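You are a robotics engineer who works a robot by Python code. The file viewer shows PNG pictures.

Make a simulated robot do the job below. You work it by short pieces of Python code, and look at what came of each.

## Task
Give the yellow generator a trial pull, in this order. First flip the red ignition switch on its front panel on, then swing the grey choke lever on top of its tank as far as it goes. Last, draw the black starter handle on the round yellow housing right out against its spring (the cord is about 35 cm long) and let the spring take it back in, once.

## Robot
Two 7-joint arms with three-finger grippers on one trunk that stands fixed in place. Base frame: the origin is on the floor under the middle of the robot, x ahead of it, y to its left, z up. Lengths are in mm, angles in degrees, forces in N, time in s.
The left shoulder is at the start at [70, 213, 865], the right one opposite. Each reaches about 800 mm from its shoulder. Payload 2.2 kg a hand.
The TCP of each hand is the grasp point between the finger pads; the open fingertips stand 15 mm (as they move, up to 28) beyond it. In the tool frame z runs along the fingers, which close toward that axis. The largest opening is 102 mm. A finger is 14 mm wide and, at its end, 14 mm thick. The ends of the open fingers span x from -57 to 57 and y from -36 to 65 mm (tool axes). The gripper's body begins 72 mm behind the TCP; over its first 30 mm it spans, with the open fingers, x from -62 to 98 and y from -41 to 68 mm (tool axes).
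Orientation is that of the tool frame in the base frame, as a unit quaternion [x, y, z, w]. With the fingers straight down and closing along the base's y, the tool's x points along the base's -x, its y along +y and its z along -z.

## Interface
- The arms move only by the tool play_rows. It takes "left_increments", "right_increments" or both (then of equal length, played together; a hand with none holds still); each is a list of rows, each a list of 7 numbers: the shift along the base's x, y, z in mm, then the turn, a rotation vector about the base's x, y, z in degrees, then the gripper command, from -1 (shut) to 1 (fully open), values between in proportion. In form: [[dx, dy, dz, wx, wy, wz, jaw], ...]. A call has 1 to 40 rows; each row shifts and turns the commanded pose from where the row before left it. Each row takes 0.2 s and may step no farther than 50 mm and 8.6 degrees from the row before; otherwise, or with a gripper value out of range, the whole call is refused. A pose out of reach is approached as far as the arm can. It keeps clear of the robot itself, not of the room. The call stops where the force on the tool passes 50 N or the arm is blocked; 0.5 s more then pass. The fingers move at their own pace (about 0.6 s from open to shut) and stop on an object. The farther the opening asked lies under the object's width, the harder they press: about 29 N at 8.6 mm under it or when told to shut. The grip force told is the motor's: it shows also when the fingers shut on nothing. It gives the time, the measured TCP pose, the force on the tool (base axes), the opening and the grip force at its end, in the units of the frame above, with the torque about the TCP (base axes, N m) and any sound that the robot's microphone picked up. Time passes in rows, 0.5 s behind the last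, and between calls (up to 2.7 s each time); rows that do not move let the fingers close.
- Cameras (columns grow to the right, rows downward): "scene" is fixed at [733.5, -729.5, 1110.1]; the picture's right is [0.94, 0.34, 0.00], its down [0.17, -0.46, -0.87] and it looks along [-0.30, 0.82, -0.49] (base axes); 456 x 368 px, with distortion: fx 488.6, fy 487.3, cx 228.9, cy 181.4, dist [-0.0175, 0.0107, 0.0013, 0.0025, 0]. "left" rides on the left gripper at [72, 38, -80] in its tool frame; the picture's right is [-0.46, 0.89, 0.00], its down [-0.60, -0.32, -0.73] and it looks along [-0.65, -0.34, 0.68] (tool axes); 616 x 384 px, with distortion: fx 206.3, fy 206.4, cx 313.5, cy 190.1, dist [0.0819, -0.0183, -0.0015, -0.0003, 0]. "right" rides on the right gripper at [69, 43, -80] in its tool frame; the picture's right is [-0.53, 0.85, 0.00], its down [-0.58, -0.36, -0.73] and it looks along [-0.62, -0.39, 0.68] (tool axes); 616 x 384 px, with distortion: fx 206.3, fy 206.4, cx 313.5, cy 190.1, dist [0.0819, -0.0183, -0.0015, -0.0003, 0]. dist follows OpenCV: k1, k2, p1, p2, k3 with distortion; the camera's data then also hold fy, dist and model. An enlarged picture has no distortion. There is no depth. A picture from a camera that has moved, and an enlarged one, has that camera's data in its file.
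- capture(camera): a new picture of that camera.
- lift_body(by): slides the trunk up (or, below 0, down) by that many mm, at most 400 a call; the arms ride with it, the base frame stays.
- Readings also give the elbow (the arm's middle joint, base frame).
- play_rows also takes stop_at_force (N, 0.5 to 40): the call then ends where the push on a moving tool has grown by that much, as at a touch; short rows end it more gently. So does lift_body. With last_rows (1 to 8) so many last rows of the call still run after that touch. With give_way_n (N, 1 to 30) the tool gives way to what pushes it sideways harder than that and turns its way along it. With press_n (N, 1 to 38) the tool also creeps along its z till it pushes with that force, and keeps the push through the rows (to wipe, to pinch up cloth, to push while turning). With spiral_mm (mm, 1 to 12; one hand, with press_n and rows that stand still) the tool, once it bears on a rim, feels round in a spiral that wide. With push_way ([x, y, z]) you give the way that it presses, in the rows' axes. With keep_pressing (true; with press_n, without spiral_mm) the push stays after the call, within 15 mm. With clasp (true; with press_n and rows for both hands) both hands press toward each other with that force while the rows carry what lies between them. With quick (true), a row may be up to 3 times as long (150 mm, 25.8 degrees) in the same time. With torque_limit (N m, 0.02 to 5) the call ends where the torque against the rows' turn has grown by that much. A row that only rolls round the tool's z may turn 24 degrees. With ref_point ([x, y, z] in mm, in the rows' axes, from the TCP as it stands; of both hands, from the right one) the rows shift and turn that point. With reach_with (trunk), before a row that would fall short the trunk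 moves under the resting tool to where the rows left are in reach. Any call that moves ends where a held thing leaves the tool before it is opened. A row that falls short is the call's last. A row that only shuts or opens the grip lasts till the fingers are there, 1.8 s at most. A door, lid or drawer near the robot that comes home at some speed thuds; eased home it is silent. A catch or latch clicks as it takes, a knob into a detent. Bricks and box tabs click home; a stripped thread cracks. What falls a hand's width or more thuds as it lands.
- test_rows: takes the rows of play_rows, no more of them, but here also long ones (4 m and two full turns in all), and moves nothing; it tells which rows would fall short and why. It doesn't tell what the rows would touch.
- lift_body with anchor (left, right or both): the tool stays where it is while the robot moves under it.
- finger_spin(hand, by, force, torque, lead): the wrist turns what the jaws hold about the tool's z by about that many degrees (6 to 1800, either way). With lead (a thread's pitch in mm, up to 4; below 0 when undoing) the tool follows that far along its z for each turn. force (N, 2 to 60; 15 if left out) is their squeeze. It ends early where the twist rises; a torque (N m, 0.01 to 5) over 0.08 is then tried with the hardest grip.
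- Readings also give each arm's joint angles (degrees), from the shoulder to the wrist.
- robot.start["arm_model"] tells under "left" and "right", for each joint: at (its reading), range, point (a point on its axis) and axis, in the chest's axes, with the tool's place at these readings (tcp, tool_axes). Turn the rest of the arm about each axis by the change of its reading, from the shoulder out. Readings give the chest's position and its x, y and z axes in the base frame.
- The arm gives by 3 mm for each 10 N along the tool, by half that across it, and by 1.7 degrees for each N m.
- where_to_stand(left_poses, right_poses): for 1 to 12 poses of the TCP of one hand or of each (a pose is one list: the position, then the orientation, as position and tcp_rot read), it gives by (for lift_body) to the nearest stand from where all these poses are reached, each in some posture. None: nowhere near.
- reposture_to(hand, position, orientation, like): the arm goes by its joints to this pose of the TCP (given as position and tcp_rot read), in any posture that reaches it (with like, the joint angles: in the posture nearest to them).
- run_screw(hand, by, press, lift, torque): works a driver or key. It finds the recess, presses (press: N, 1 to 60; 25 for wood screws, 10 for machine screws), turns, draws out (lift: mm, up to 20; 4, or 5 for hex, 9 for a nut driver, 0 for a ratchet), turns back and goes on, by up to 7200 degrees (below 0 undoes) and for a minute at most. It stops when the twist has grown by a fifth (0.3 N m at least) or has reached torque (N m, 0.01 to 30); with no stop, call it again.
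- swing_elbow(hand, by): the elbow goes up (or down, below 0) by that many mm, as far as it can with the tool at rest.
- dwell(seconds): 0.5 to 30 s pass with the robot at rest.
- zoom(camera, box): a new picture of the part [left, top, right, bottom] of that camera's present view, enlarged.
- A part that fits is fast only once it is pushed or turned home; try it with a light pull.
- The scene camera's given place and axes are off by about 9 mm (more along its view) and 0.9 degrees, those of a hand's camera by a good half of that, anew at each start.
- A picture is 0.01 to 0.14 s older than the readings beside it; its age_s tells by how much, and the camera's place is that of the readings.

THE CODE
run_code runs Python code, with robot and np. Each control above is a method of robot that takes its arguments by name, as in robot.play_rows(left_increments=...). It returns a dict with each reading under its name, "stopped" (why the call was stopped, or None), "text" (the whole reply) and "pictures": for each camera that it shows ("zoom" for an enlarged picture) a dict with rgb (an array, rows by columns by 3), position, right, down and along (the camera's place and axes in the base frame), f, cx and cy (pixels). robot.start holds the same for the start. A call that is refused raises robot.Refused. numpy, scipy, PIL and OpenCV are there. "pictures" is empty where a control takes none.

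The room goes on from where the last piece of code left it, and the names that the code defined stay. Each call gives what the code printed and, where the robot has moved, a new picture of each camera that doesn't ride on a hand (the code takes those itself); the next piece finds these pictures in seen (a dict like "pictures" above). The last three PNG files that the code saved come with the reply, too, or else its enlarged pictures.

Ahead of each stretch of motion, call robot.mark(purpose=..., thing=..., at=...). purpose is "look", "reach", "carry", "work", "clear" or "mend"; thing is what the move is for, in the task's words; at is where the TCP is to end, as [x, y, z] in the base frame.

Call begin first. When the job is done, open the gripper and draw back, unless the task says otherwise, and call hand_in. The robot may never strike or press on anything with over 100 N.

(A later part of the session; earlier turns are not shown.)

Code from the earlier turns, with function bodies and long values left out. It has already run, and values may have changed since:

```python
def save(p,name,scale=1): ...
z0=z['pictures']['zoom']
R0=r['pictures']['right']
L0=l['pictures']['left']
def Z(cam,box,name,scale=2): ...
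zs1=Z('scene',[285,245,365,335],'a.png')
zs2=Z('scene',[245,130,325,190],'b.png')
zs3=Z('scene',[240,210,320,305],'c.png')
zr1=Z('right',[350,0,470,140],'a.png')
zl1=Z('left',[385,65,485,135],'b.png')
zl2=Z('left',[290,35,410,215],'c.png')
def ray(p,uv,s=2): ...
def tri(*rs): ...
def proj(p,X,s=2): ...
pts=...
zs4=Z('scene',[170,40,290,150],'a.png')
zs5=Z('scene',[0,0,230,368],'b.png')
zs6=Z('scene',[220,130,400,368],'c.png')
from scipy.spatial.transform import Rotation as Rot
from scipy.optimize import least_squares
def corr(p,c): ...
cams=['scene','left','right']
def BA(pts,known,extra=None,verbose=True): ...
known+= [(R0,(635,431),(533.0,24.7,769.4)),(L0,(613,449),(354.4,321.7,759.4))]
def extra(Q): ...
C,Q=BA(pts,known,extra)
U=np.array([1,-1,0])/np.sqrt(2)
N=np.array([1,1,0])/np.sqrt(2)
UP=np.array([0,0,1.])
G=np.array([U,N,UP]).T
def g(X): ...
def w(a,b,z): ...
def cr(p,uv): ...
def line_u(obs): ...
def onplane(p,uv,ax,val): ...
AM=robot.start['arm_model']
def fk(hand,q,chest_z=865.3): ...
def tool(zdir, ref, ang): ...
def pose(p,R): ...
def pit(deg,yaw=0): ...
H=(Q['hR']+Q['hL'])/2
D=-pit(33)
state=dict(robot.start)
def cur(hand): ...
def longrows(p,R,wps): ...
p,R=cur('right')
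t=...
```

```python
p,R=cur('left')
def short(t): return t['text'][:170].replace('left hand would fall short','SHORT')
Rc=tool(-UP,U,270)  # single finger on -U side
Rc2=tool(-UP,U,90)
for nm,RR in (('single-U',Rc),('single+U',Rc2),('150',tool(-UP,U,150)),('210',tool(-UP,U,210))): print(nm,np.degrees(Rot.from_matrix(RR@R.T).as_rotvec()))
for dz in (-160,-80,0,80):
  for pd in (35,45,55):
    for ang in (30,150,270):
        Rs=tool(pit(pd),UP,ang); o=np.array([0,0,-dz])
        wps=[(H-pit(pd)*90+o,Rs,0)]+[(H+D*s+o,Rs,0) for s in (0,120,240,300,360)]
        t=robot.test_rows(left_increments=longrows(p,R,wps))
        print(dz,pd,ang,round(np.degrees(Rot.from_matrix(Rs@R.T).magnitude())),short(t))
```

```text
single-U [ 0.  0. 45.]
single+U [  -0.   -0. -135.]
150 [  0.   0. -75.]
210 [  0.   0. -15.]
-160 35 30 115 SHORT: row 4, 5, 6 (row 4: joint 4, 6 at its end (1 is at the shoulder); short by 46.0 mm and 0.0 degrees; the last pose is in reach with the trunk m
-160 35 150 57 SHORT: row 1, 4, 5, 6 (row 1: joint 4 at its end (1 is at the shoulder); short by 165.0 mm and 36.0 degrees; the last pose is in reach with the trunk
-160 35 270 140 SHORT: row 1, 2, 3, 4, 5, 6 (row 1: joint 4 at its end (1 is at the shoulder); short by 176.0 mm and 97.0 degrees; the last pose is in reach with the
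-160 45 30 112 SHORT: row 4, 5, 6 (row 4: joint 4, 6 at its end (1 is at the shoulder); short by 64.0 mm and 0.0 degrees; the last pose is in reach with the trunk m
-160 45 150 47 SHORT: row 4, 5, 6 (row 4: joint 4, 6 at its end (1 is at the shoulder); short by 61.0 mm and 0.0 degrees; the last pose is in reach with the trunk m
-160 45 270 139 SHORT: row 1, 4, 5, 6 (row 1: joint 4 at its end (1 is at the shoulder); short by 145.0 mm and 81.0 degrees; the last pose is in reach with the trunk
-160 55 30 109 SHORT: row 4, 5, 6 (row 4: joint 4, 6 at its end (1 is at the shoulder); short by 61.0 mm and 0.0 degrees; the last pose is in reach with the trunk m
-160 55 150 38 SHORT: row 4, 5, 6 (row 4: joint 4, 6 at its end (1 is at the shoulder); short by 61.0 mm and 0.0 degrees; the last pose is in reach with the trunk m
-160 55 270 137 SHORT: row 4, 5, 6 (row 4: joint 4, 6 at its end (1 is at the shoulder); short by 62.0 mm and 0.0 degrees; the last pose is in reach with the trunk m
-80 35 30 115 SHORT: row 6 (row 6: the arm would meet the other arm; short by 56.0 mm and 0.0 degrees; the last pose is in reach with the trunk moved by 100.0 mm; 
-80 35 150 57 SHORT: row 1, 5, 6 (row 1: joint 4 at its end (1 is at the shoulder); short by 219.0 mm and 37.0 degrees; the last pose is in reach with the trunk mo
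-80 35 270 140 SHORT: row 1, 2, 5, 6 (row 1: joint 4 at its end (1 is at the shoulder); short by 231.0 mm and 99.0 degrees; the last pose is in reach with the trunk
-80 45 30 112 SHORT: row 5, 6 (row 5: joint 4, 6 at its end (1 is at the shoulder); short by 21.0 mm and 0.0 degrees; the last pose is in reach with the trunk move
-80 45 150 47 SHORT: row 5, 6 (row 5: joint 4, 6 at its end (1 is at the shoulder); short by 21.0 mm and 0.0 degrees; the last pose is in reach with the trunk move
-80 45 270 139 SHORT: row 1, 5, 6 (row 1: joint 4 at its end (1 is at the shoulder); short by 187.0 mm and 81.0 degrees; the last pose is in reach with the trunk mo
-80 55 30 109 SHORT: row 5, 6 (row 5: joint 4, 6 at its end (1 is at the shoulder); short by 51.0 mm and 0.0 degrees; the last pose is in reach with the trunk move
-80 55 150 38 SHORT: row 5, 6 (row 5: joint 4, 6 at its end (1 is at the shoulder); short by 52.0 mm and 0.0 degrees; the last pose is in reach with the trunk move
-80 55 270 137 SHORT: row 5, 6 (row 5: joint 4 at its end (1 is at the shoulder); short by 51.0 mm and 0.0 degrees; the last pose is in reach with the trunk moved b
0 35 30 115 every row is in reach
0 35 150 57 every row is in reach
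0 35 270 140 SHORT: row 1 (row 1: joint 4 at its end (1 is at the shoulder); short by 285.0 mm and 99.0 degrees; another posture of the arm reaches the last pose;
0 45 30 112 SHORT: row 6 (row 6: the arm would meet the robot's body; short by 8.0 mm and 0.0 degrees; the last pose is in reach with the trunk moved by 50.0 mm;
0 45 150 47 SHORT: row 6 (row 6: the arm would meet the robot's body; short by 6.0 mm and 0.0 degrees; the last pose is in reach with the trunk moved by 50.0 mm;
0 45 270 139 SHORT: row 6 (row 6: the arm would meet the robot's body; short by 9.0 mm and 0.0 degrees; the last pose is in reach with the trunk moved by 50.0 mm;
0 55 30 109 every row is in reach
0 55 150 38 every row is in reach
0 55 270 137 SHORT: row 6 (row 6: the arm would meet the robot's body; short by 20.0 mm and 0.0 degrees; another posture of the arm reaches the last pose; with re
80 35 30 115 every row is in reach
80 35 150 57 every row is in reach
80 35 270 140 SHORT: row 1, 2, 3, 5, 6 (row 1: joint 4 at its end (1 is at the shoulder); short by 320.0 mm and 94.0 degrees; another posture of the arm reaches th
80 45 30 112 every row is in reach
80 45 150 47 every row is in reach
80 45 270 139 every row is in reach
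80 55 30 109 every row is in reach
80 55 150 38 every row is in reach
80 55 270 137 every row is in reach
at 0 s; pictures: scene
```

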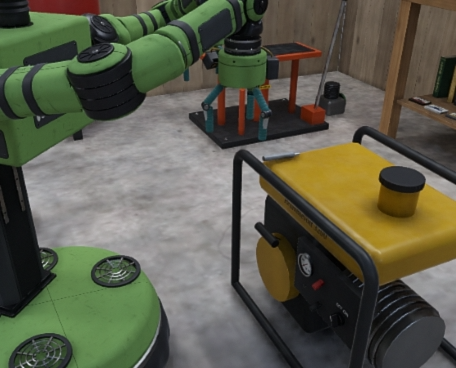

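```python
from scipy.spatial.transform import Slerp
from scipy.interpolate import PchipInterpolator
def upd(r,hand=None):
    state.update({k:v for k,v in r.items() if k!='pictures'})
    for ln in r['text'].split('\n'):
        if hand and ln.startswith({'left':'right_','right':'left_'}[hand]): continue
        print(ln)
    if hand: print('gen coords',g(state[hand+'_position']))
    return r
def path(p,R,wps,jaw,vmax=40,wmax=7,nmin=3,n=None):
    Ps=np.array([p]+[x[0] for x in wps],float); Rs=Rot.from_matrix([R]+[x[1] for x in wps])
    seg=[max(np.linalg.norm(Ps[i+1]-Ps[i])/vmax,np.degrees((Rs[i+1]*Rs[i].inv()).magnitude())/wmax,1e-3) for i in range(len(wps))]
    T=np.concatenate([[0],np.cumsum(seg)])
    f=PchipInterpolator(T,Ps); sl=Slerp(T,Rs)
    n=n or max(nmin,int(np.ceil(T[-1]))+2)
    while True:
        v=np.minimum(1,np.minimum(np.arange(1,n+1),np.arange(n,0,-1))/3.0); s=np.concatenate([[0],np.cumsum(v)]); s=np.clip(s/s[-1]*T[-1],0,T[-1])
        X=f(s); RR=sl(s)
        rows=[[float(a) for a in X[i+1]-X[i]]+[float(a) for a in np.degrees((RR[i+1]*RR[i].inv()).as_rotvec())]+[float(jaw)] for i in range(n)]
        if max(np.linalg.norm(r[:3]) for r in rows)<49 and max(np.linalg.norm(r[3:6]) for r in rows)<8.5: return rows
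        n+=1
def L(x): return [round(float(v),1) for v in x]
Rsw=tool(pit(15),UP,150)
pre=w(331,503,338)
robot.mark(purpose='reach',thing='red ignition switch',at=L(pre))
upd(robot.lift_body(by=-160),'right')
rows=path(*cur('right'),[(pre,Rsw)],-1)
t=robot.test_rows(right_increments=rows); print(len(rows),t['text'])
if 'every row' in t['text']:
    upd(robot.play_rows(right_increments=rows),'right')
    R1=robot.capture(camera='right')['pictures']['right']; R1['cam']='right'; save(R1,'a.png',2)
    zs7=Z('scene',[260,240,360,335],'b.png'); zs7['cam']='scene'
```

```text
clock: 2.5
right_position: [483.3, 54.0, 624.6]
right_tcp_rot: [0.0, 1.0, -0.001, 0.0]
right_wrist_force: [-0.3, 0.4, -0.2]
right_wrist_torque: [0.0, -0.01, 0.01]
right_finger_gap: 99.7
right_grip_force: 0.1
right_joint angles: [98.2, 0.4, -75.1, 69.5, -87.4, 106.8, -109.4]
right_elbow: [367.4, -188.0, 756.6]
trunk travel left (down, up): [-243.0, 697.0]
chest position: [-0.5, 0.1, 706.0]
chest axes: [[1.0, 0.0, 0.0001], [0.0, 1.0, 0.0001], [-0.0001, -0.0001, 1.0]]
gen coords [303.56 379.93 624.6 ]
13 every row is in reach
clock: 6.0
right_position: [591.3, 119.9, 337.8]
right_tcp_rot: [-0.104, 0.786, 0.371, 0.483]
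right_wrist_force: [-0.7, 0.0, -0.3]
right_wrist_torque: [0.01, 0.01, 0.01]
right_finger_gap: 0.0
right_grip_force: 28.4
right_joint angles: [32.7, 4.2, -56.5, 63.9, -161.1, 6.6, -139.4]
right_elbow: [246.0, -214.9, 457.2]
right joints allow a turn about the tool's z of: [110.0, -30.0]
trunk travel left (down, up): [-243.0, 697.0]
chest position: [-0.6, 0.7, 704.9]
chest axes: [[1.0, 0.0, 0.0], [0.0, 1.0, 0.0], [0.0, 0.0, 1.0]]
gen coords [333.33 502.89 337.8 ]
b.png (373, 456, 3) {'position': array([ 733.5, -729.5, 1110.1]), 'right': array([0.94, 0.34, 0.  ]), 'down': array([ 0.17, -0.46, -0.87]), 'along': array([-0.3 ,  0.82, -0.49]), 'f': 1909.7, 'cx': -88.6, 'cy': -229.6, 'age_s': 0.068}
at 6 s; pictures: scene, a.png, b.png
```

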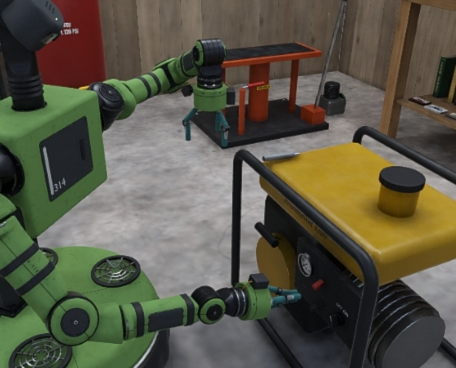

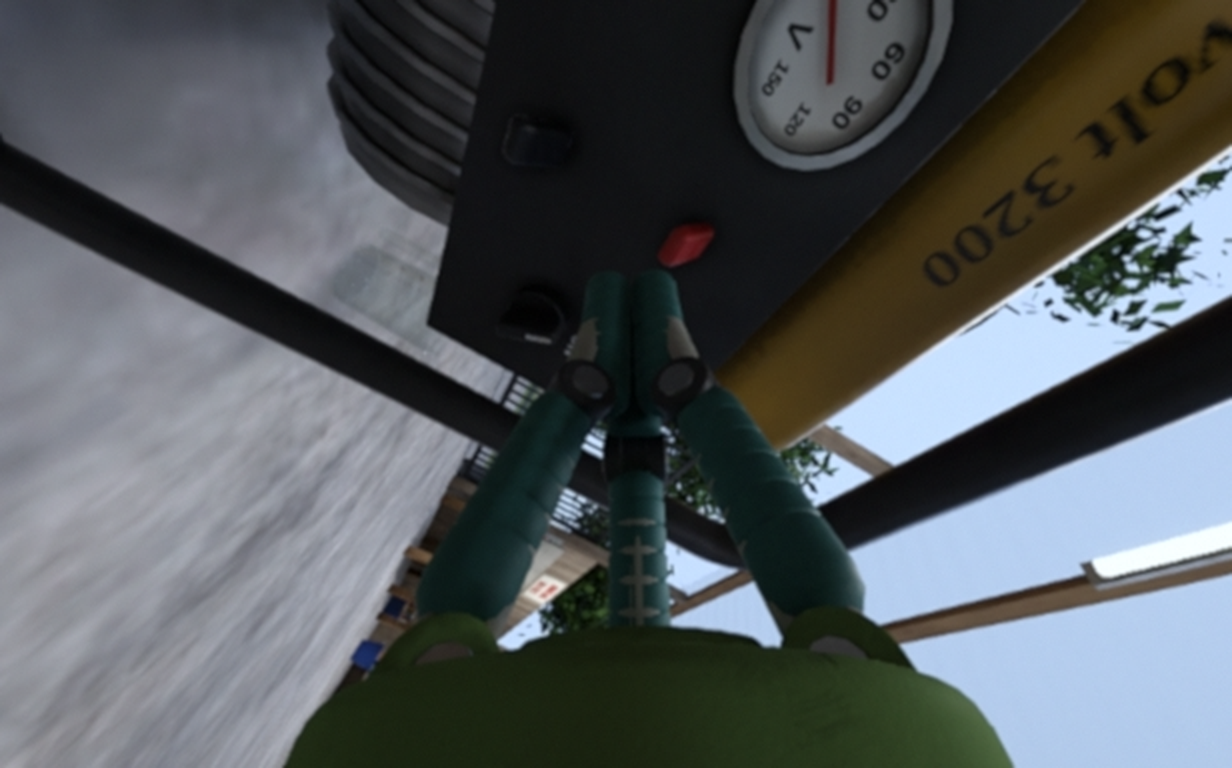

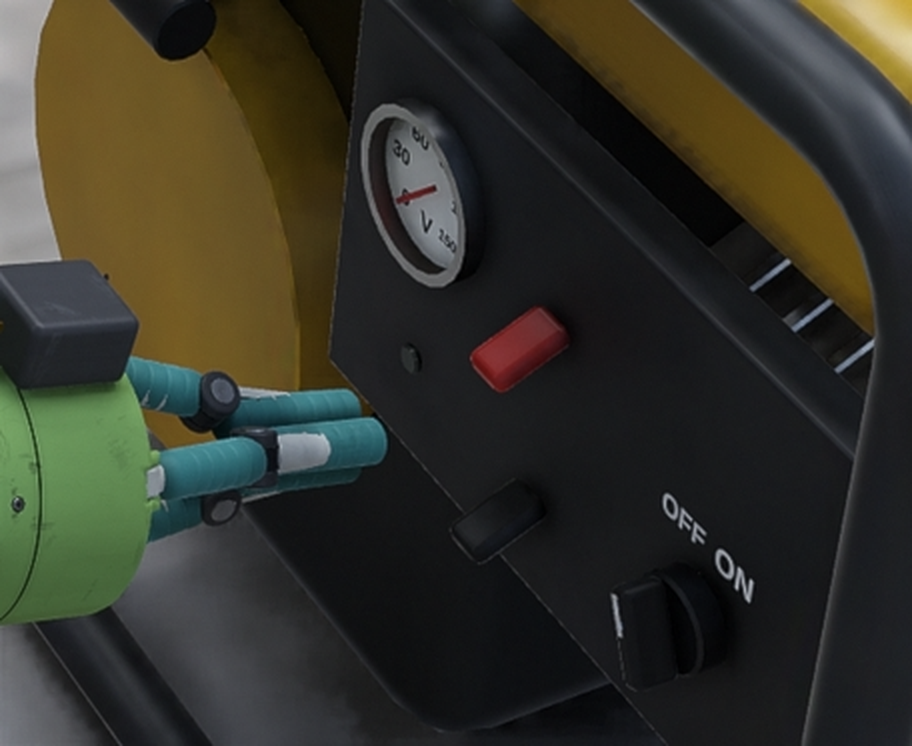

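```python
zr2=Z('right',[235,30,435,190],'a.png'); zr2['cam']='right'
L1=robot.capture(camera='left')['pictures']['left']; L1['cam']='left'; save(L1,'b.png',2)
for k in ('redtip','redbase','blktip','hub','knob'): print(k,proj(corr(zr2,C['right']),Q[k]))
p,R=cur('right')
for d in (20,24,28):
    print(d,[proj(corr(zs7,C['scene']),p+R@np.array([8.1*np.cos(a),8.1*np.sin(a),d])) for a in np.radians([90,210,330])],[proj(corr(zr2,C['right']),p+R@np.array([8.1*np.cos(a),8.1*np.sin(a),d])) for a in np.radians([90,330])])
uv=[proj(corr(L1,C['left']),Q[k],1) for k in ('chfree','chpiv')]; print(uv)
c=(uv[0]+uv[1])/2
zl3=Z('left',[int(c[0]-55),int(c[1]-35),int(c[0]+55),int(c[1]+35)],'c.png'); zl3['cam']='left'
for k in ('chfree','chpiv'): print(k,proj(corr(zl3,C['left']),Q[k]))
```

```text
a.png (385, 616, 3) {'position': array([477.9, 110.2, 322.1]), 'right': array([-0.17,  0.49,  0.86]), 'down': array([-0.01, -0.87,  0.5 ]), 'along': array([0.99, 0.07, 0.15]), 'f': 517.8, 'cx': 256.3, 'cy': 384.9, 'age_s': 0.029}
redtip [661.18 491.07]
redbase [723.26 465.99]
blktip [282.3  249.22]
hub [1033.89  111.16]
knob [322.97 703.81]
20 [array([344.99, 433.29]), array([370.61, 462.92]), array([345.68, 481.18])] [array([569.54, 575.44]), array([455.48, 579.24])]
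24 [array([355.74, 432.21]), array([381.42, 461.78]), array([356.44, 480.02])] [array([568.19, 556.23]), array([456.52, 560.  ])]
28 [array([366.46, 431.14]), array([392.2 , 460.65]), array([367.16, 478.86])] [array([566.9 , 537.81]), array([457.52, 541.55])]
[array([450.62, 161.19]), array([536.62, 180.33])]
c.png (385, 616, 3) {'position': array([232.6, 387.4, 695.5]), 'right': array([0.47, 0.89, 0.  ]), 'down': array([ 0.6 , -0.32,  0.73]), 'along': array([ 0.65, -0.34, -0.68]), 'f': 1169.3, 'cx': -656.6, 'cy': 302.2, 'age_s': 0.021}
chfree [193.72 288.95]
chpiv [1063.66  504.32]
at 6 s; pictures: a.png, b.png, c.png
```

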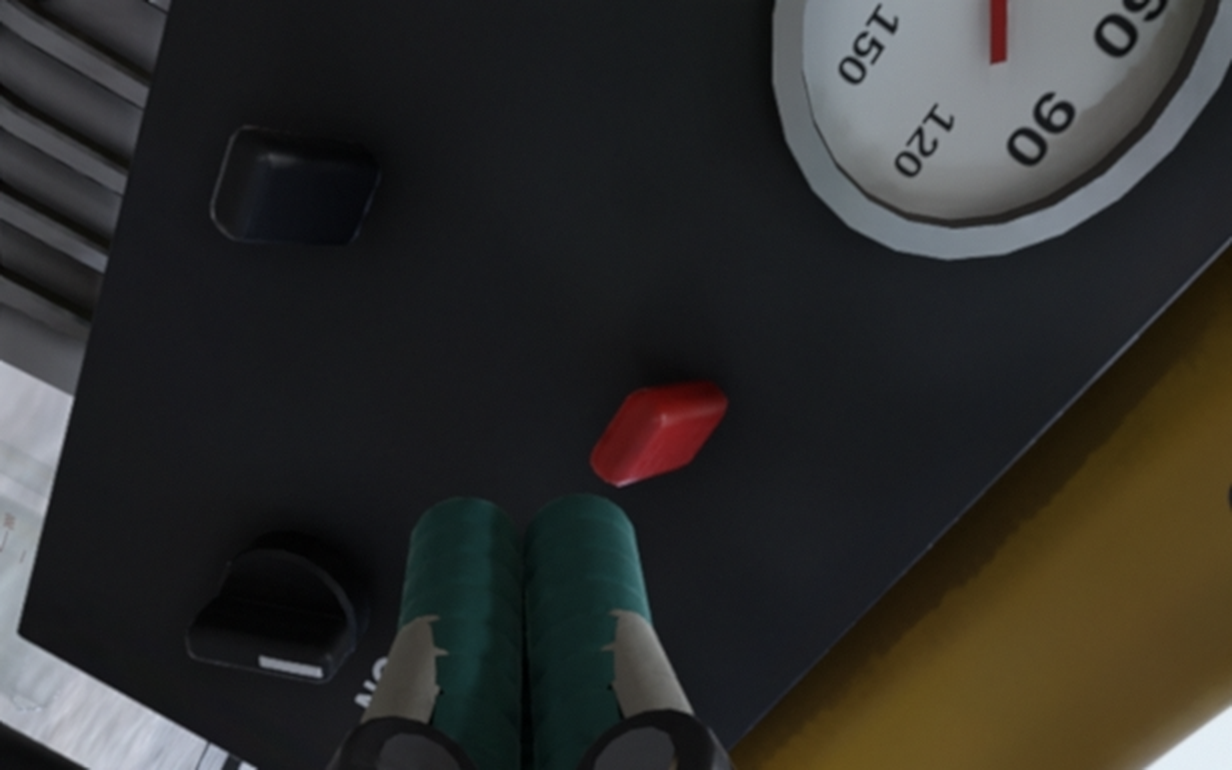

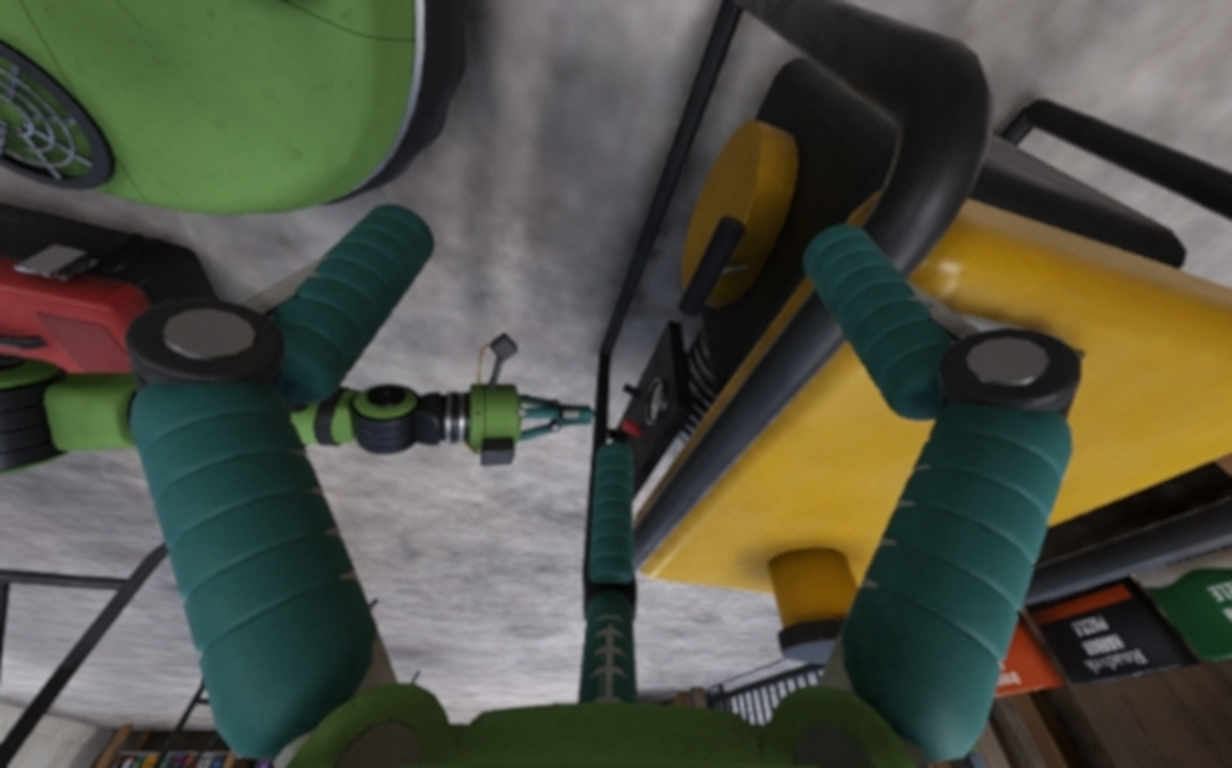

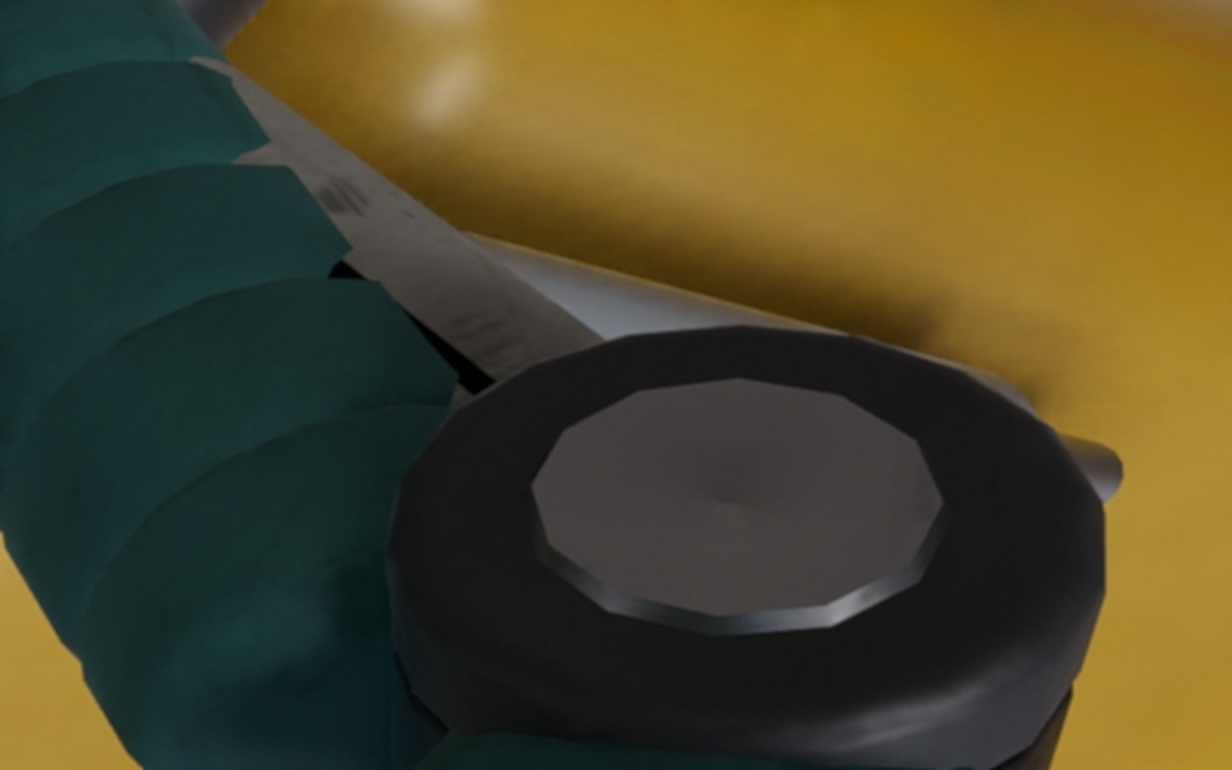

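```python
zl4=Z('left',[270,95,400,230],'a.png'); zl4['cam']='left'
zs8=Z('scene',[170,85,260,160],'b.png'); zs8['cam']='scene'
print(cur('left'))
```

```text
a.png (385, 616, 3) {'position': array([232.6, 387.4, 695.5]), 'right': array([0.47, 0.89, 0.  ]), 'down': array([ 0.6 , -0.32,  0.73]), 'along': array([ 0.65, -0.34, -0.68]), 'f': 596.8, 'cx': 247.2, 'cy': 269.9, 'age_s': 0.021}
b.png (373, 456, 3) {'position': array([ 733.5, -729.5, 1110.1]), 'right': array([0.94, 0.34, 0.  ]), 'down': array([ 0.17, -0.46, -0.87]), 'along': array([-0.3 ,  0.82, -0.49]), 'f': 2414.6, 'cx': 297.0, 'cy': 478.6, 'age_s': 0.068}
(array([304.8, 349.4, 614.8]), array([[-1.,  0.,  0.],
       [ 0.,  1.,  0.],
       [ 0.,  0., -1.]]))
at 6 s; pictures: a.png, b.png
```

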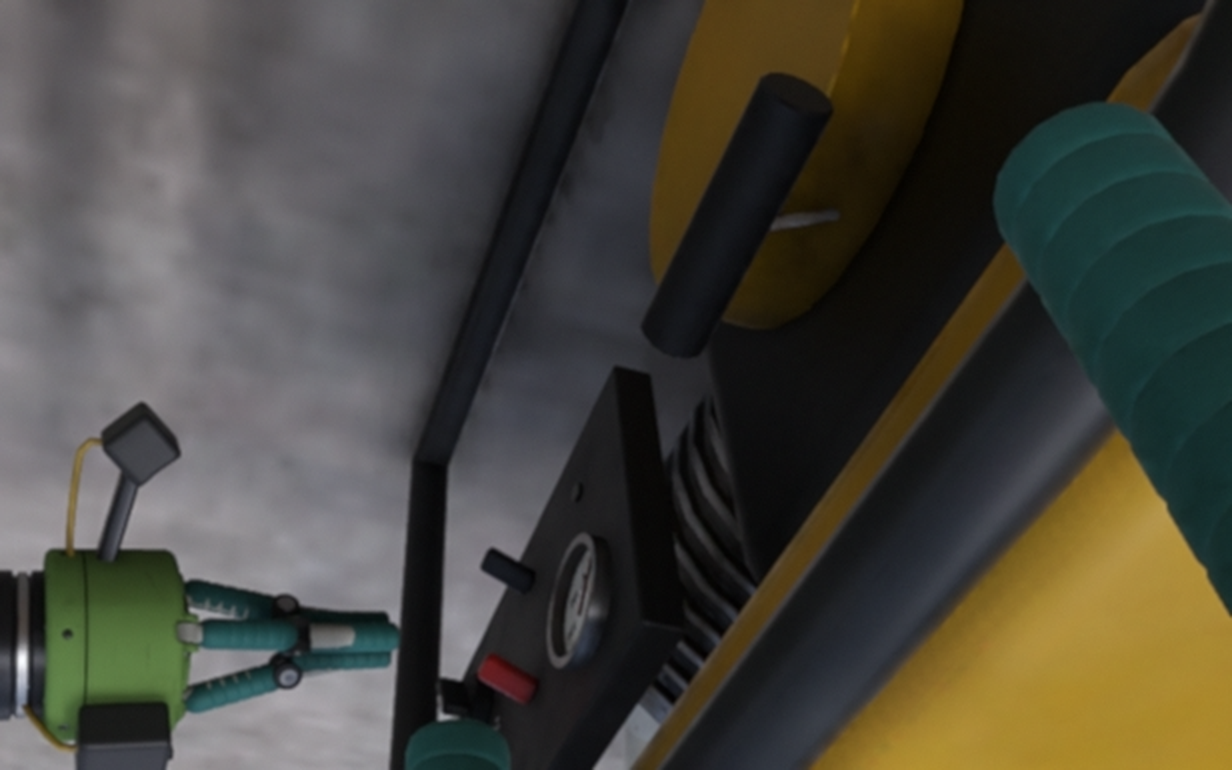

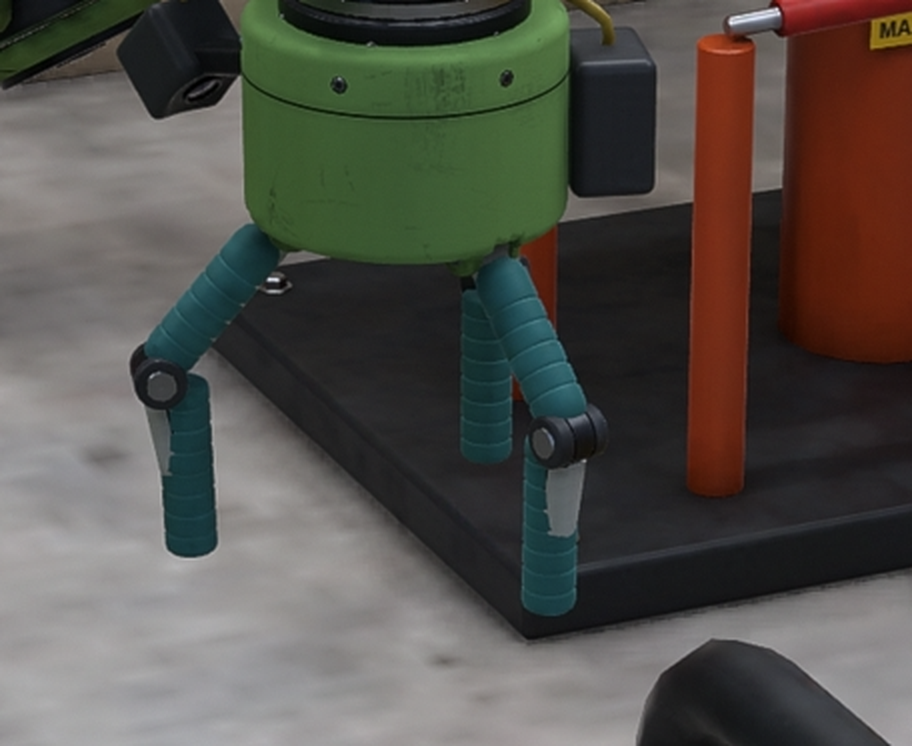

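```python
pts['redtip']+=[(zr2,(630,438)),(zl4,(485,668))]
pts['blktip']+=[(zr2,(242,185)),(zl4,(487,559))]
pts['redbase']+=[(zl4,(530,691))]
pts['hub']+=[(zr2,(998,62))]
pts['knob']+=[(zr2,(290,666))]
pts['pBR']=[(zr2,(19,633)),(zr1,(404,563))]
pts['led']+=[(zl4,(576,491))]
pts['pBL']+=[(zl4,(615,366))]
pts['pTL']+=[(zl4,(643,622))]
pts['hL']+=[(zl4,(796,96))]
pts['hR']+=[(zl4,(673,336))]
pts['cord']+=[(zl4,(836,216))]
pts['frBR']+=[(zl4,(430,461))]
pts['tip']=[(zs7,(365,436)),(zl4,(391,639)),(zr2,(522,520))]
pr,Rr=cur('right')
known+=[(zs8,(486,455),(304.8,406.4,599.8)),(zs8,(191,548),(255.4,320.9,599.8)),(zs8,(549,606),(354.2,320.9,599.8))]
def extra(Q):
    t=Rr.T@(Q['tip']-pr)
    return [(Q['hR'][2]-Q['hL'][2])/1.5,(Q['pTL'][0]-Q['pBL'][0])/1.5,(Q['pTL'][1]-Q['pBL'][1])/1.5,t[0]/0.5,t[1]/0.5,(t[2]-27)/2]
C,Q=BA(pts,known,extra)
for k in Q: print(k,g(Q[k]))
print(Rr.T@(Q['tip']-pr))
for p,uv,X in known: print(uv,proj(corr(p,C[p['cam']]),X))
```

```text
{'scene': array([  0.76,  -1.36, -20.74,   0.32,   0.58,  -0.5 ]), 'left': array([ 3.33, -1.99,  0.86,  0.57, -0.03, -0.33]), 'right': array([-3.47,  6.34, -1.07,  0.31,  0.77, -0.02])} 28.545287610233082
redtip [639.65 172.32 338.77] [1.14 1.11 0.96] [1.21 0.58 1.56 0.91 0.58]
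redbase [656.07 188.89 348.57] [1.14 1.14 1.06] [0.03 0.13 0.47 0.51]
blktip [639.69 172.56 268.36] [1.23 1.14 0.99] [0.25 0.41 0.63 0.27 0.21]
hub [609.19 235.46 354.27] [1.05 1.2  0.97] [0.36 0.45 0.32]
led [606.76 238.98 279.63] [1.19 1.17 1.27] [0.37 0.37 0.21 0.5 ]
pTL [574.36 276.33 398.71] [1.08 1.12 0.96] [0.81 1.26 0.47]
pBL [574.36 275.96 240.6 ] [1.18 1.22 1.27] [0.17 0.54 0.46]
knob [691.47 116.83 306.97] [1.29 1.16 0.98] [0.43 1.57 3.15 1.76]
hR [504.75 323.58 329.07] [1.08 1.17 1.11] [0.4  0.33 0.24]
hL [435.09 392.31 329.29] [1.11 1.32 1.27] [0.44 0.62 0.69]
cord [504.25 391.81 297.79] [1.12 1.33 1.3 ] [0.17 0.26 0.13]
chfree [424.38 454.31 514.33] [1.01 1.55 1.26] [0.16 0.16]
chpiv [509.57 539.91 505.99] [1.13 1.88 1.34] [0.15 0.15]
chsh [495.75 525.77 507.05] [1.16 1.84 1.39] [0.4 0.4]
cap [790.5  341.4  585.52] [1.83 3.97 2.87] [2.39 2.39]
frBR [754.84  60.52  25.5 ] [3.14 1.94 4.87] [0.27 0.6  0.63]
pBR [756.47  93.46 241.02] [2.04 1.29 1.43] [0.29 0.29]
tip [609.5  138.65 330.96] [0.95 0.98 0.58] [0.83 2.9  2.84]
redtip [330.45 574.15 338.77]
redbase [330.34 597.48 348.57]
blktip [330.31 574.34 268.36]
hub [264.27 597.26 354.27]
led [260.06 598.03 279.63]
pTL [210.74 601.53 398.71]
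pBL [211.   601.27 240.6 ]
knob [406.33 571.56 306.97]
hR [128.1  585.72 329.07]
hL [ 30.25 585.07 329.29]
cord [ 79.51 633.61 297.79]
chfree [-21.16 621.32 514.33]
chpiv [-21.46 742.09 505.99]
chsh [-21.23 722.32 507.05]
cap [317.56 800.37 585.52]
frBR [490.96 576.55  25.5 ]
pBR [468.82 600.99 241.02]
tip [332.95 529.02 330.96]
[ 0.07  0.37 27.01]
(591, 533) [589.95 534.57]
(320, 619) [322.86 618.38]
(674, 673) [671.53 671.74]
(163, 274) [165.74 275.36]
(635, 431) [634.91 429.03]
(613, 449) [613.06 448.99]
(486, 455) [482.35 455.08]
(191, 548) [192.28 546.93]
(549, 606) [544.17 603.53]
at 6 s; pictures: none, as the robot has not moved
```

```python
under=w(330,558,316)
robot.mark(purpose='reach',thing='red ignition switch',at=L(under))
r=upd(robot.play_rows(right_increments=path(*cur('right'),[(under,Rsw)],-1,vmax=16)),'right')
e=np.linalg.norm(cur('right')[0]-under)
if r['stopped'] is None and e<5 and np.linalg.norm(r['right_wrist_force'])<3:
    robot.mark(purpose='work',thing='red ignition switch',at=L(under+[0,0,32]))
    r=upd(robot.play_rows(right_increments=[[0,0,4,0,0,0,-1]]*5+[[0,0,3,0,0,0,-1]]*4,stop_at_force=8),'right')
zr3=Z('right',[235,30,435,190],'a.png'); zs9=Z('scene',[275,245,355,325],'b.png')
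```

```text
clock: 7.7
right_position: [627.0, 162.9, 316.1]
right_tcp_rot: [-0.104, 0.787, 0.37, 0.483]
right_wrist_force: [-0.7, 0.7, 1.1]
right_wrist_torque: [0.02, 0.0, 0.0]
right_finger_gap: 0.0
right_grip_force: 28.9
right_joint angles: [47.1, -10.7, -74.8, 27.6, -143.2, -11.7, -138.9]
right_elbow: [288.2, -130.9, 512.6]
right joints allow a turn about the tool's z of: [320.0, -40.0]
trunk travel left (down, up): [-243.0, 697.0]
chest position: [-0.6, 0.7, 704.4]
chest axes: [[1.0, 0.0, 0.0], [0.0, 1.0, 0.0], [0.0, 0.0, 1.0]]
gen coords [328.17 558.54 316.1 ]
clock: 9.9
right_position: [627.0, 161.4, 348.1]
right_tcp_rot: [-0.104, 0.787, 0.369, 0.483]
right_wrist_force: [0.5, 0.3, -0.5]
right_wrist_torque: [-0.02, 0.01, 0.0]
right_finger_gap: 0.0
right_grip_force: 28.5
right_joint angles: [43.3, -5.7, -62.5, 43.9, -145.5, 0.2, -148.1]
right_elbow: [283.9, -159.6, 494.9]
right joints allow a turn about the tool's z of: [320.0, -40.0]
trunk travel left (down, up): [-243.0, 697.0]
chest position: [-0.6, 0.7, 704.4]
chest axes: [[1.0, 0.0, 0.0], [0.0, 1.0, 0.0], [0.0, 0.0, 1.0]]
heard: click
gen coords [329.23 557.48 348.1 ]
a.png (385, 616, 3) {'position': array([516.3, 151. , 331.9]), 'right': array([-0.17,  0.49,  0.85]), 'down': array([-0.01, -0.87,  0.5 ]), 'along': array([0.99, 0.07, 0.15]), 'f': 517.8, 'cx': 256.3, 'cy': 384.9, 'age_s': 0.037}
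b.png (373, 456, 3) {'position': array([ 733.5, -729.5, 1110.1]), 'right': array([0.94, 0.34, 0.  ]), 'down': array([ 0.17, -0.46, -0.87]), 'along': array([-0.3 ,  0.82, -0.49]), 'f': 2269.0, 'cx': -171.4, 'cy': -296.0, 'age_s': 0.076}
at 10 s; pictures: scene, a.png, b.png
```

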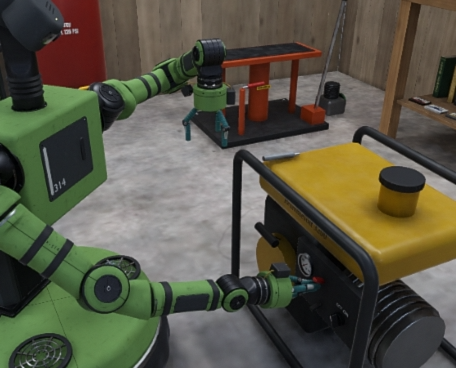

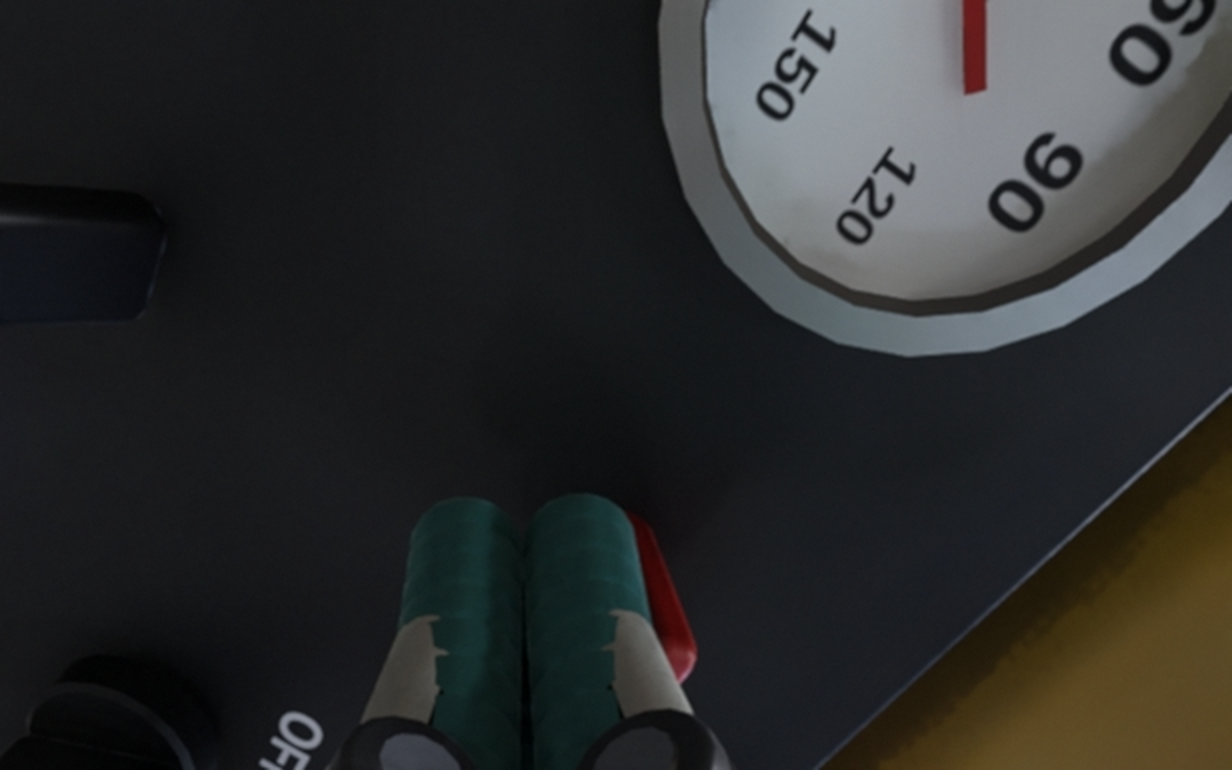

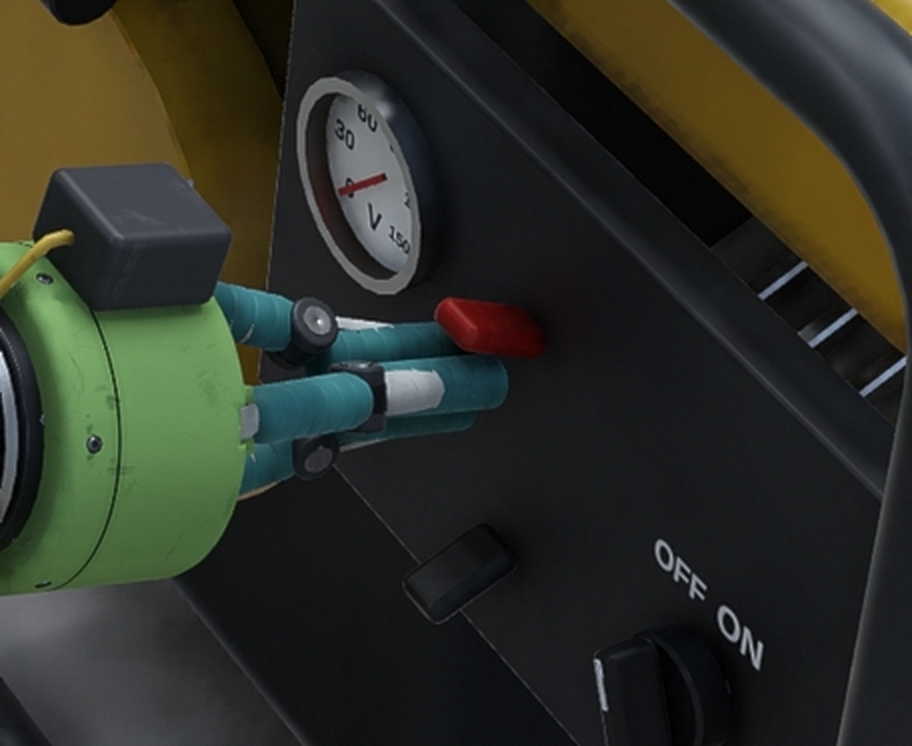

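```python
park=w(360,430,370)
robot.mark(purpose='clear',thing='red ignition switch',at=L(park))
rows=path(*cur('right'),[(w(330,520,352),Rsw),(park,Rsw)],-1,vmax=30)
for i in range(len(rows)):
    if i>=3: rows[i][6]=1.0
print(np.cumsum([g(r[:3]) for r in rows],0))
t=robot.test_rows(right_increments=rows); print(t['text'])
assert 'every row' in t['text']
upd(robot.play_rows(right_increments=rows),'right')
zs9=Z('scene',[275,245,355,325],'b.png')
Rch=tool(-UP,U,210)
piv=Q['chpiv'].copy(); gp=w(-26,650,530)
for sgn in (1,-1):
    wps=[(gp+[0,0,45],Rch,0.2),(gp,Rch,0.2)]
    for a in (30,60,90,110):
        Rz=Rot.from_rotvec([0,0,np.radians(a*sgn)]).as_matrix(); wps.append((piv+Rz@(gp-piv),Rz@Rch,-1))
    print(sgn,robot.test_rows(left_increments=longrows(*cur('left'),wps))['text'])
wps=[(gp+[0,0,45],Rch,0.2),(gp,Rch,0.2)]
for a in (15,30,45,60,75):
    Rz=Rot.from_rotvec(-U*np.radians(a)).as_matrix(); wps.append((piv+Rz@(gp-piv),Rz@Rch,-1))
print('up',g(wps[-1][0]),robot.test_rows(left_increments=longrows(*cur('left'),wps))['text'])
print('up, trunk +220',robot.test_rows(left_increments=longrows(*cur('left'),[(a-[0,0,220],b,c) for a,b,c in wps]))['text'])
```

```text
[[  -0.46   -9.08    0.77]
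 [  -0.39  -27.03    2.59]
 [   3.59  -52.62    6.1 ]
 [   9.86  -78.04   10.48]
 [  18.69 -103.14   15.74]
 [  26.34 -119.48   19.75]
 [  30.77 -127.48   21.9 ]]
every row is in reach
clock: 11.7
right_position: [557.6, 50.1, 370.9]
right_tcp_rot: [-0.102, 0.787, 0.373, 0.481]
right_wrist_force: [0.8, 0.0, 0.3]
right_wrist_torque: [0.01, -0.03, 0.04]
right_finger_gap: 100.2
right_grip_force: 0.0
right_joint angles: [24.0, 17.9, -49.4, 88.0, -151.0, 16.2, -149.3]
right_elbow: [207.3, -286.8, 442.8]
right joints allow a turn about the tool's z of: [110.0, -40.0]
trunk travel left (down, up): [-243.0, 697.0]
chest position: [-0.6, 0.7, 704.4]
chest axes: [[1.0, 0.0, 0.0], [0.0, 1.0, 0.0], [0.0, 0.0, 1.0]]
gen coords [358.86 429.71 370.9 ]
b.png (373, 456, 3) {'position': array([ 733.5, -729.5, 1110.1]), 'right': array([0.94, 0.34, 0.  ]), 'down': array([ 0.17, -0.46, -0.87]), 'along': array([-0.3 ,  0.82, -0.49]), 'f': 2269.0, 'cx': -171.4, 'cy': -296.0, 'age_s': 0.077}
1 left hand would fall short: row 6 (row 6: the arm is stretched; short by 13.0 mm and 7.0 degrees; no clear posture reaches the last pose from here; it does with the tool turned by [3.0, -30.0, 0.0] degrees about the base axes; with reach_with the robot looks for a place from which the rows are in reach)
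-1 every row is in reach
up [-26.   741.45 601.16] left hand would fall short: row 4, 5, 6, 7 (row 4: joint 6 at its end (1 is at the shoulder); short by 3.0 mm and 2.0 degrees; no clear posture reaches the last pose from here; with reach_with the robot looks for a place from which the rows are in reach)
up, trunk +220 left hand would fall short: row 4, 5, 6, 7 (row 4: the arm is stretched; short by 10.0 mm and 6.0 degrees; no clear posture reaches the last pose from here; with reach_with the robot looks for a place from which the rows are in reach)
at 12 s; pictures: scene, b.png
```

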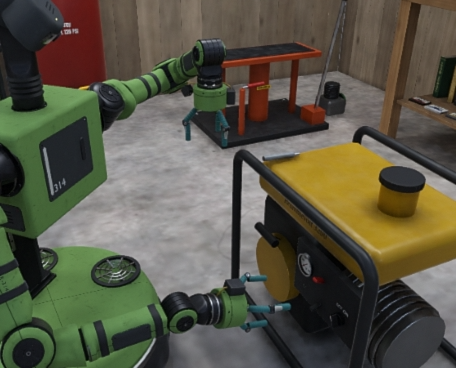

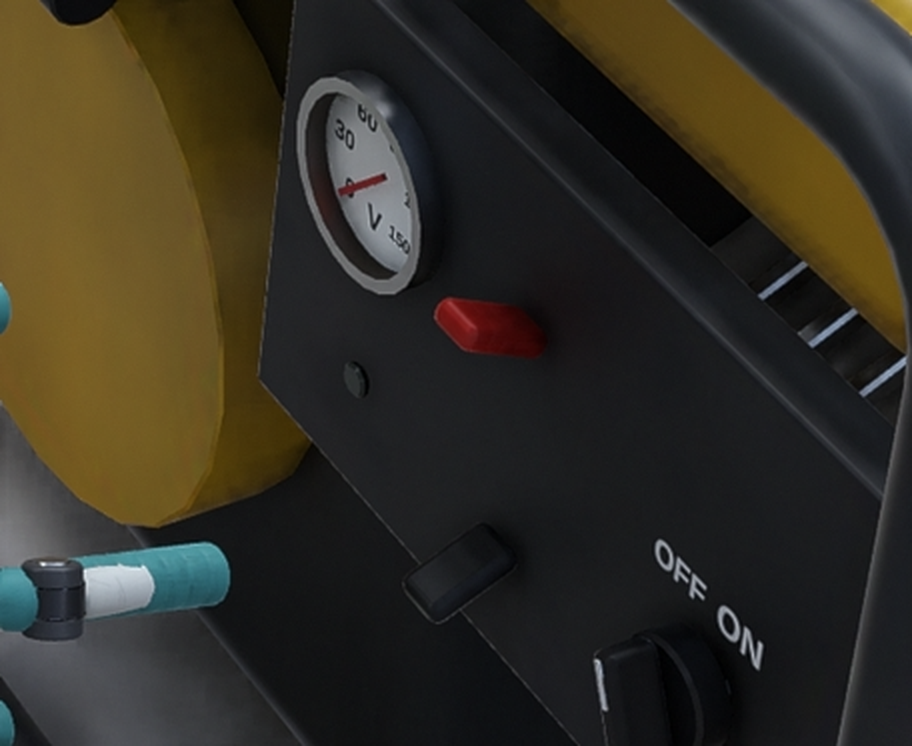

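```python
pre=gp+[0,0,45]
robot.mark(purpose='reach',thing='grey choke lever',at=L(pre))
rows=path(*cur('left'),[(w(-27,610,598),tool(-UP,U,213)),(pre,Rch)],0.2,vmax=35)
t=robot.test_rows(left_increments=rows); print(len(rows),t['text']); assert 'every row' in t['text']
upd(robot.play_rows(left_increments=rows),'left')
L2=robot.capture(camera='left')['pictures']['left']; L2['cam']='left'; save(L2,'a.png',2)
uv=[proj(corr(L2,C['left']),Q[k],1) for k in ('chfree','chpiv')]; print(uv)
c=(uv[0]+uv[1])/2
zl5=Z('left',[int(c[0]-110),max(0,int(c[1]-60)),int(c[0]+110),int(c[1]+75)],'b.png'); zl5['cam']='left'
for k in ('chfree','chpiv'): print(k,proj(corr(zl5,C['left']),Q[k]))
zs10=Z('scene',[240,110,320,180],'c.png'); zs10['cam']='scene'
```

```text
8 every row is in reach
clock: 13.8
left_position: [441.8, 477.0, 574.8]
left_tcp_rot: [0.133, 0.991, 0.001, -0.001]
left_wrist_force: [-0.2, -0.8, -0.5]
left_wrist_torque: [0.02, -0.01, 0.03]
left_finger_gap: 58.9
left_grip_force: 0.1
left_joint angles: [70.7, 72.5, -48.6, 86.1, 82.0, -112.3, -5.3]
left_elbow: [179.9, 493.6, 684.7]
left joints allow a turn about the tool's z of: [160.0, -170.0]
trunk travel left (down, up): [-243.0, 697.0]
chest position: [-0.6, 0.7, 704.5]
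chest axes: [[1.0, 0.0, 0.0], [0.0, 1.0, 0.0001], [0.0, -0.0001, 1.0]]
gen coords [-24.89 649.69 574.8 ]
[array([271.01, 136.2 ]), array([426.38, 134.89])]
b.png (385, 616, 3) {'position': array([381.9, 533.4, 654.6]), 'right': array([0.68, 0.73, 0.  ]), 'down': array([ 0.5 , -0.47,  0.73]), 'along': array([ 0.53, -0.5 , -0.68]), 'f': 592.4, 'cx': 214.2, 'cy': 324.8, 'age_s': 0.031}
chfree [187.23 343.84]
chpiv [1060.24  342.13]
c.png (373, 456, 3) {'position': array([ 733.5, -729.5, 1110.1]), 'right': array([0.94, 0.34, 0.  ]), 'down': array([ 0.17, -0.46, -0.87]), 'along': array([-0.3 ,  0.82, -0.49]), 'f': 2589.3, 'cx': -42.6, 'cy': 379.8, 'age_s': 0.112}
at 14 s; pictures: scene, a.png, b.png, c.png
```

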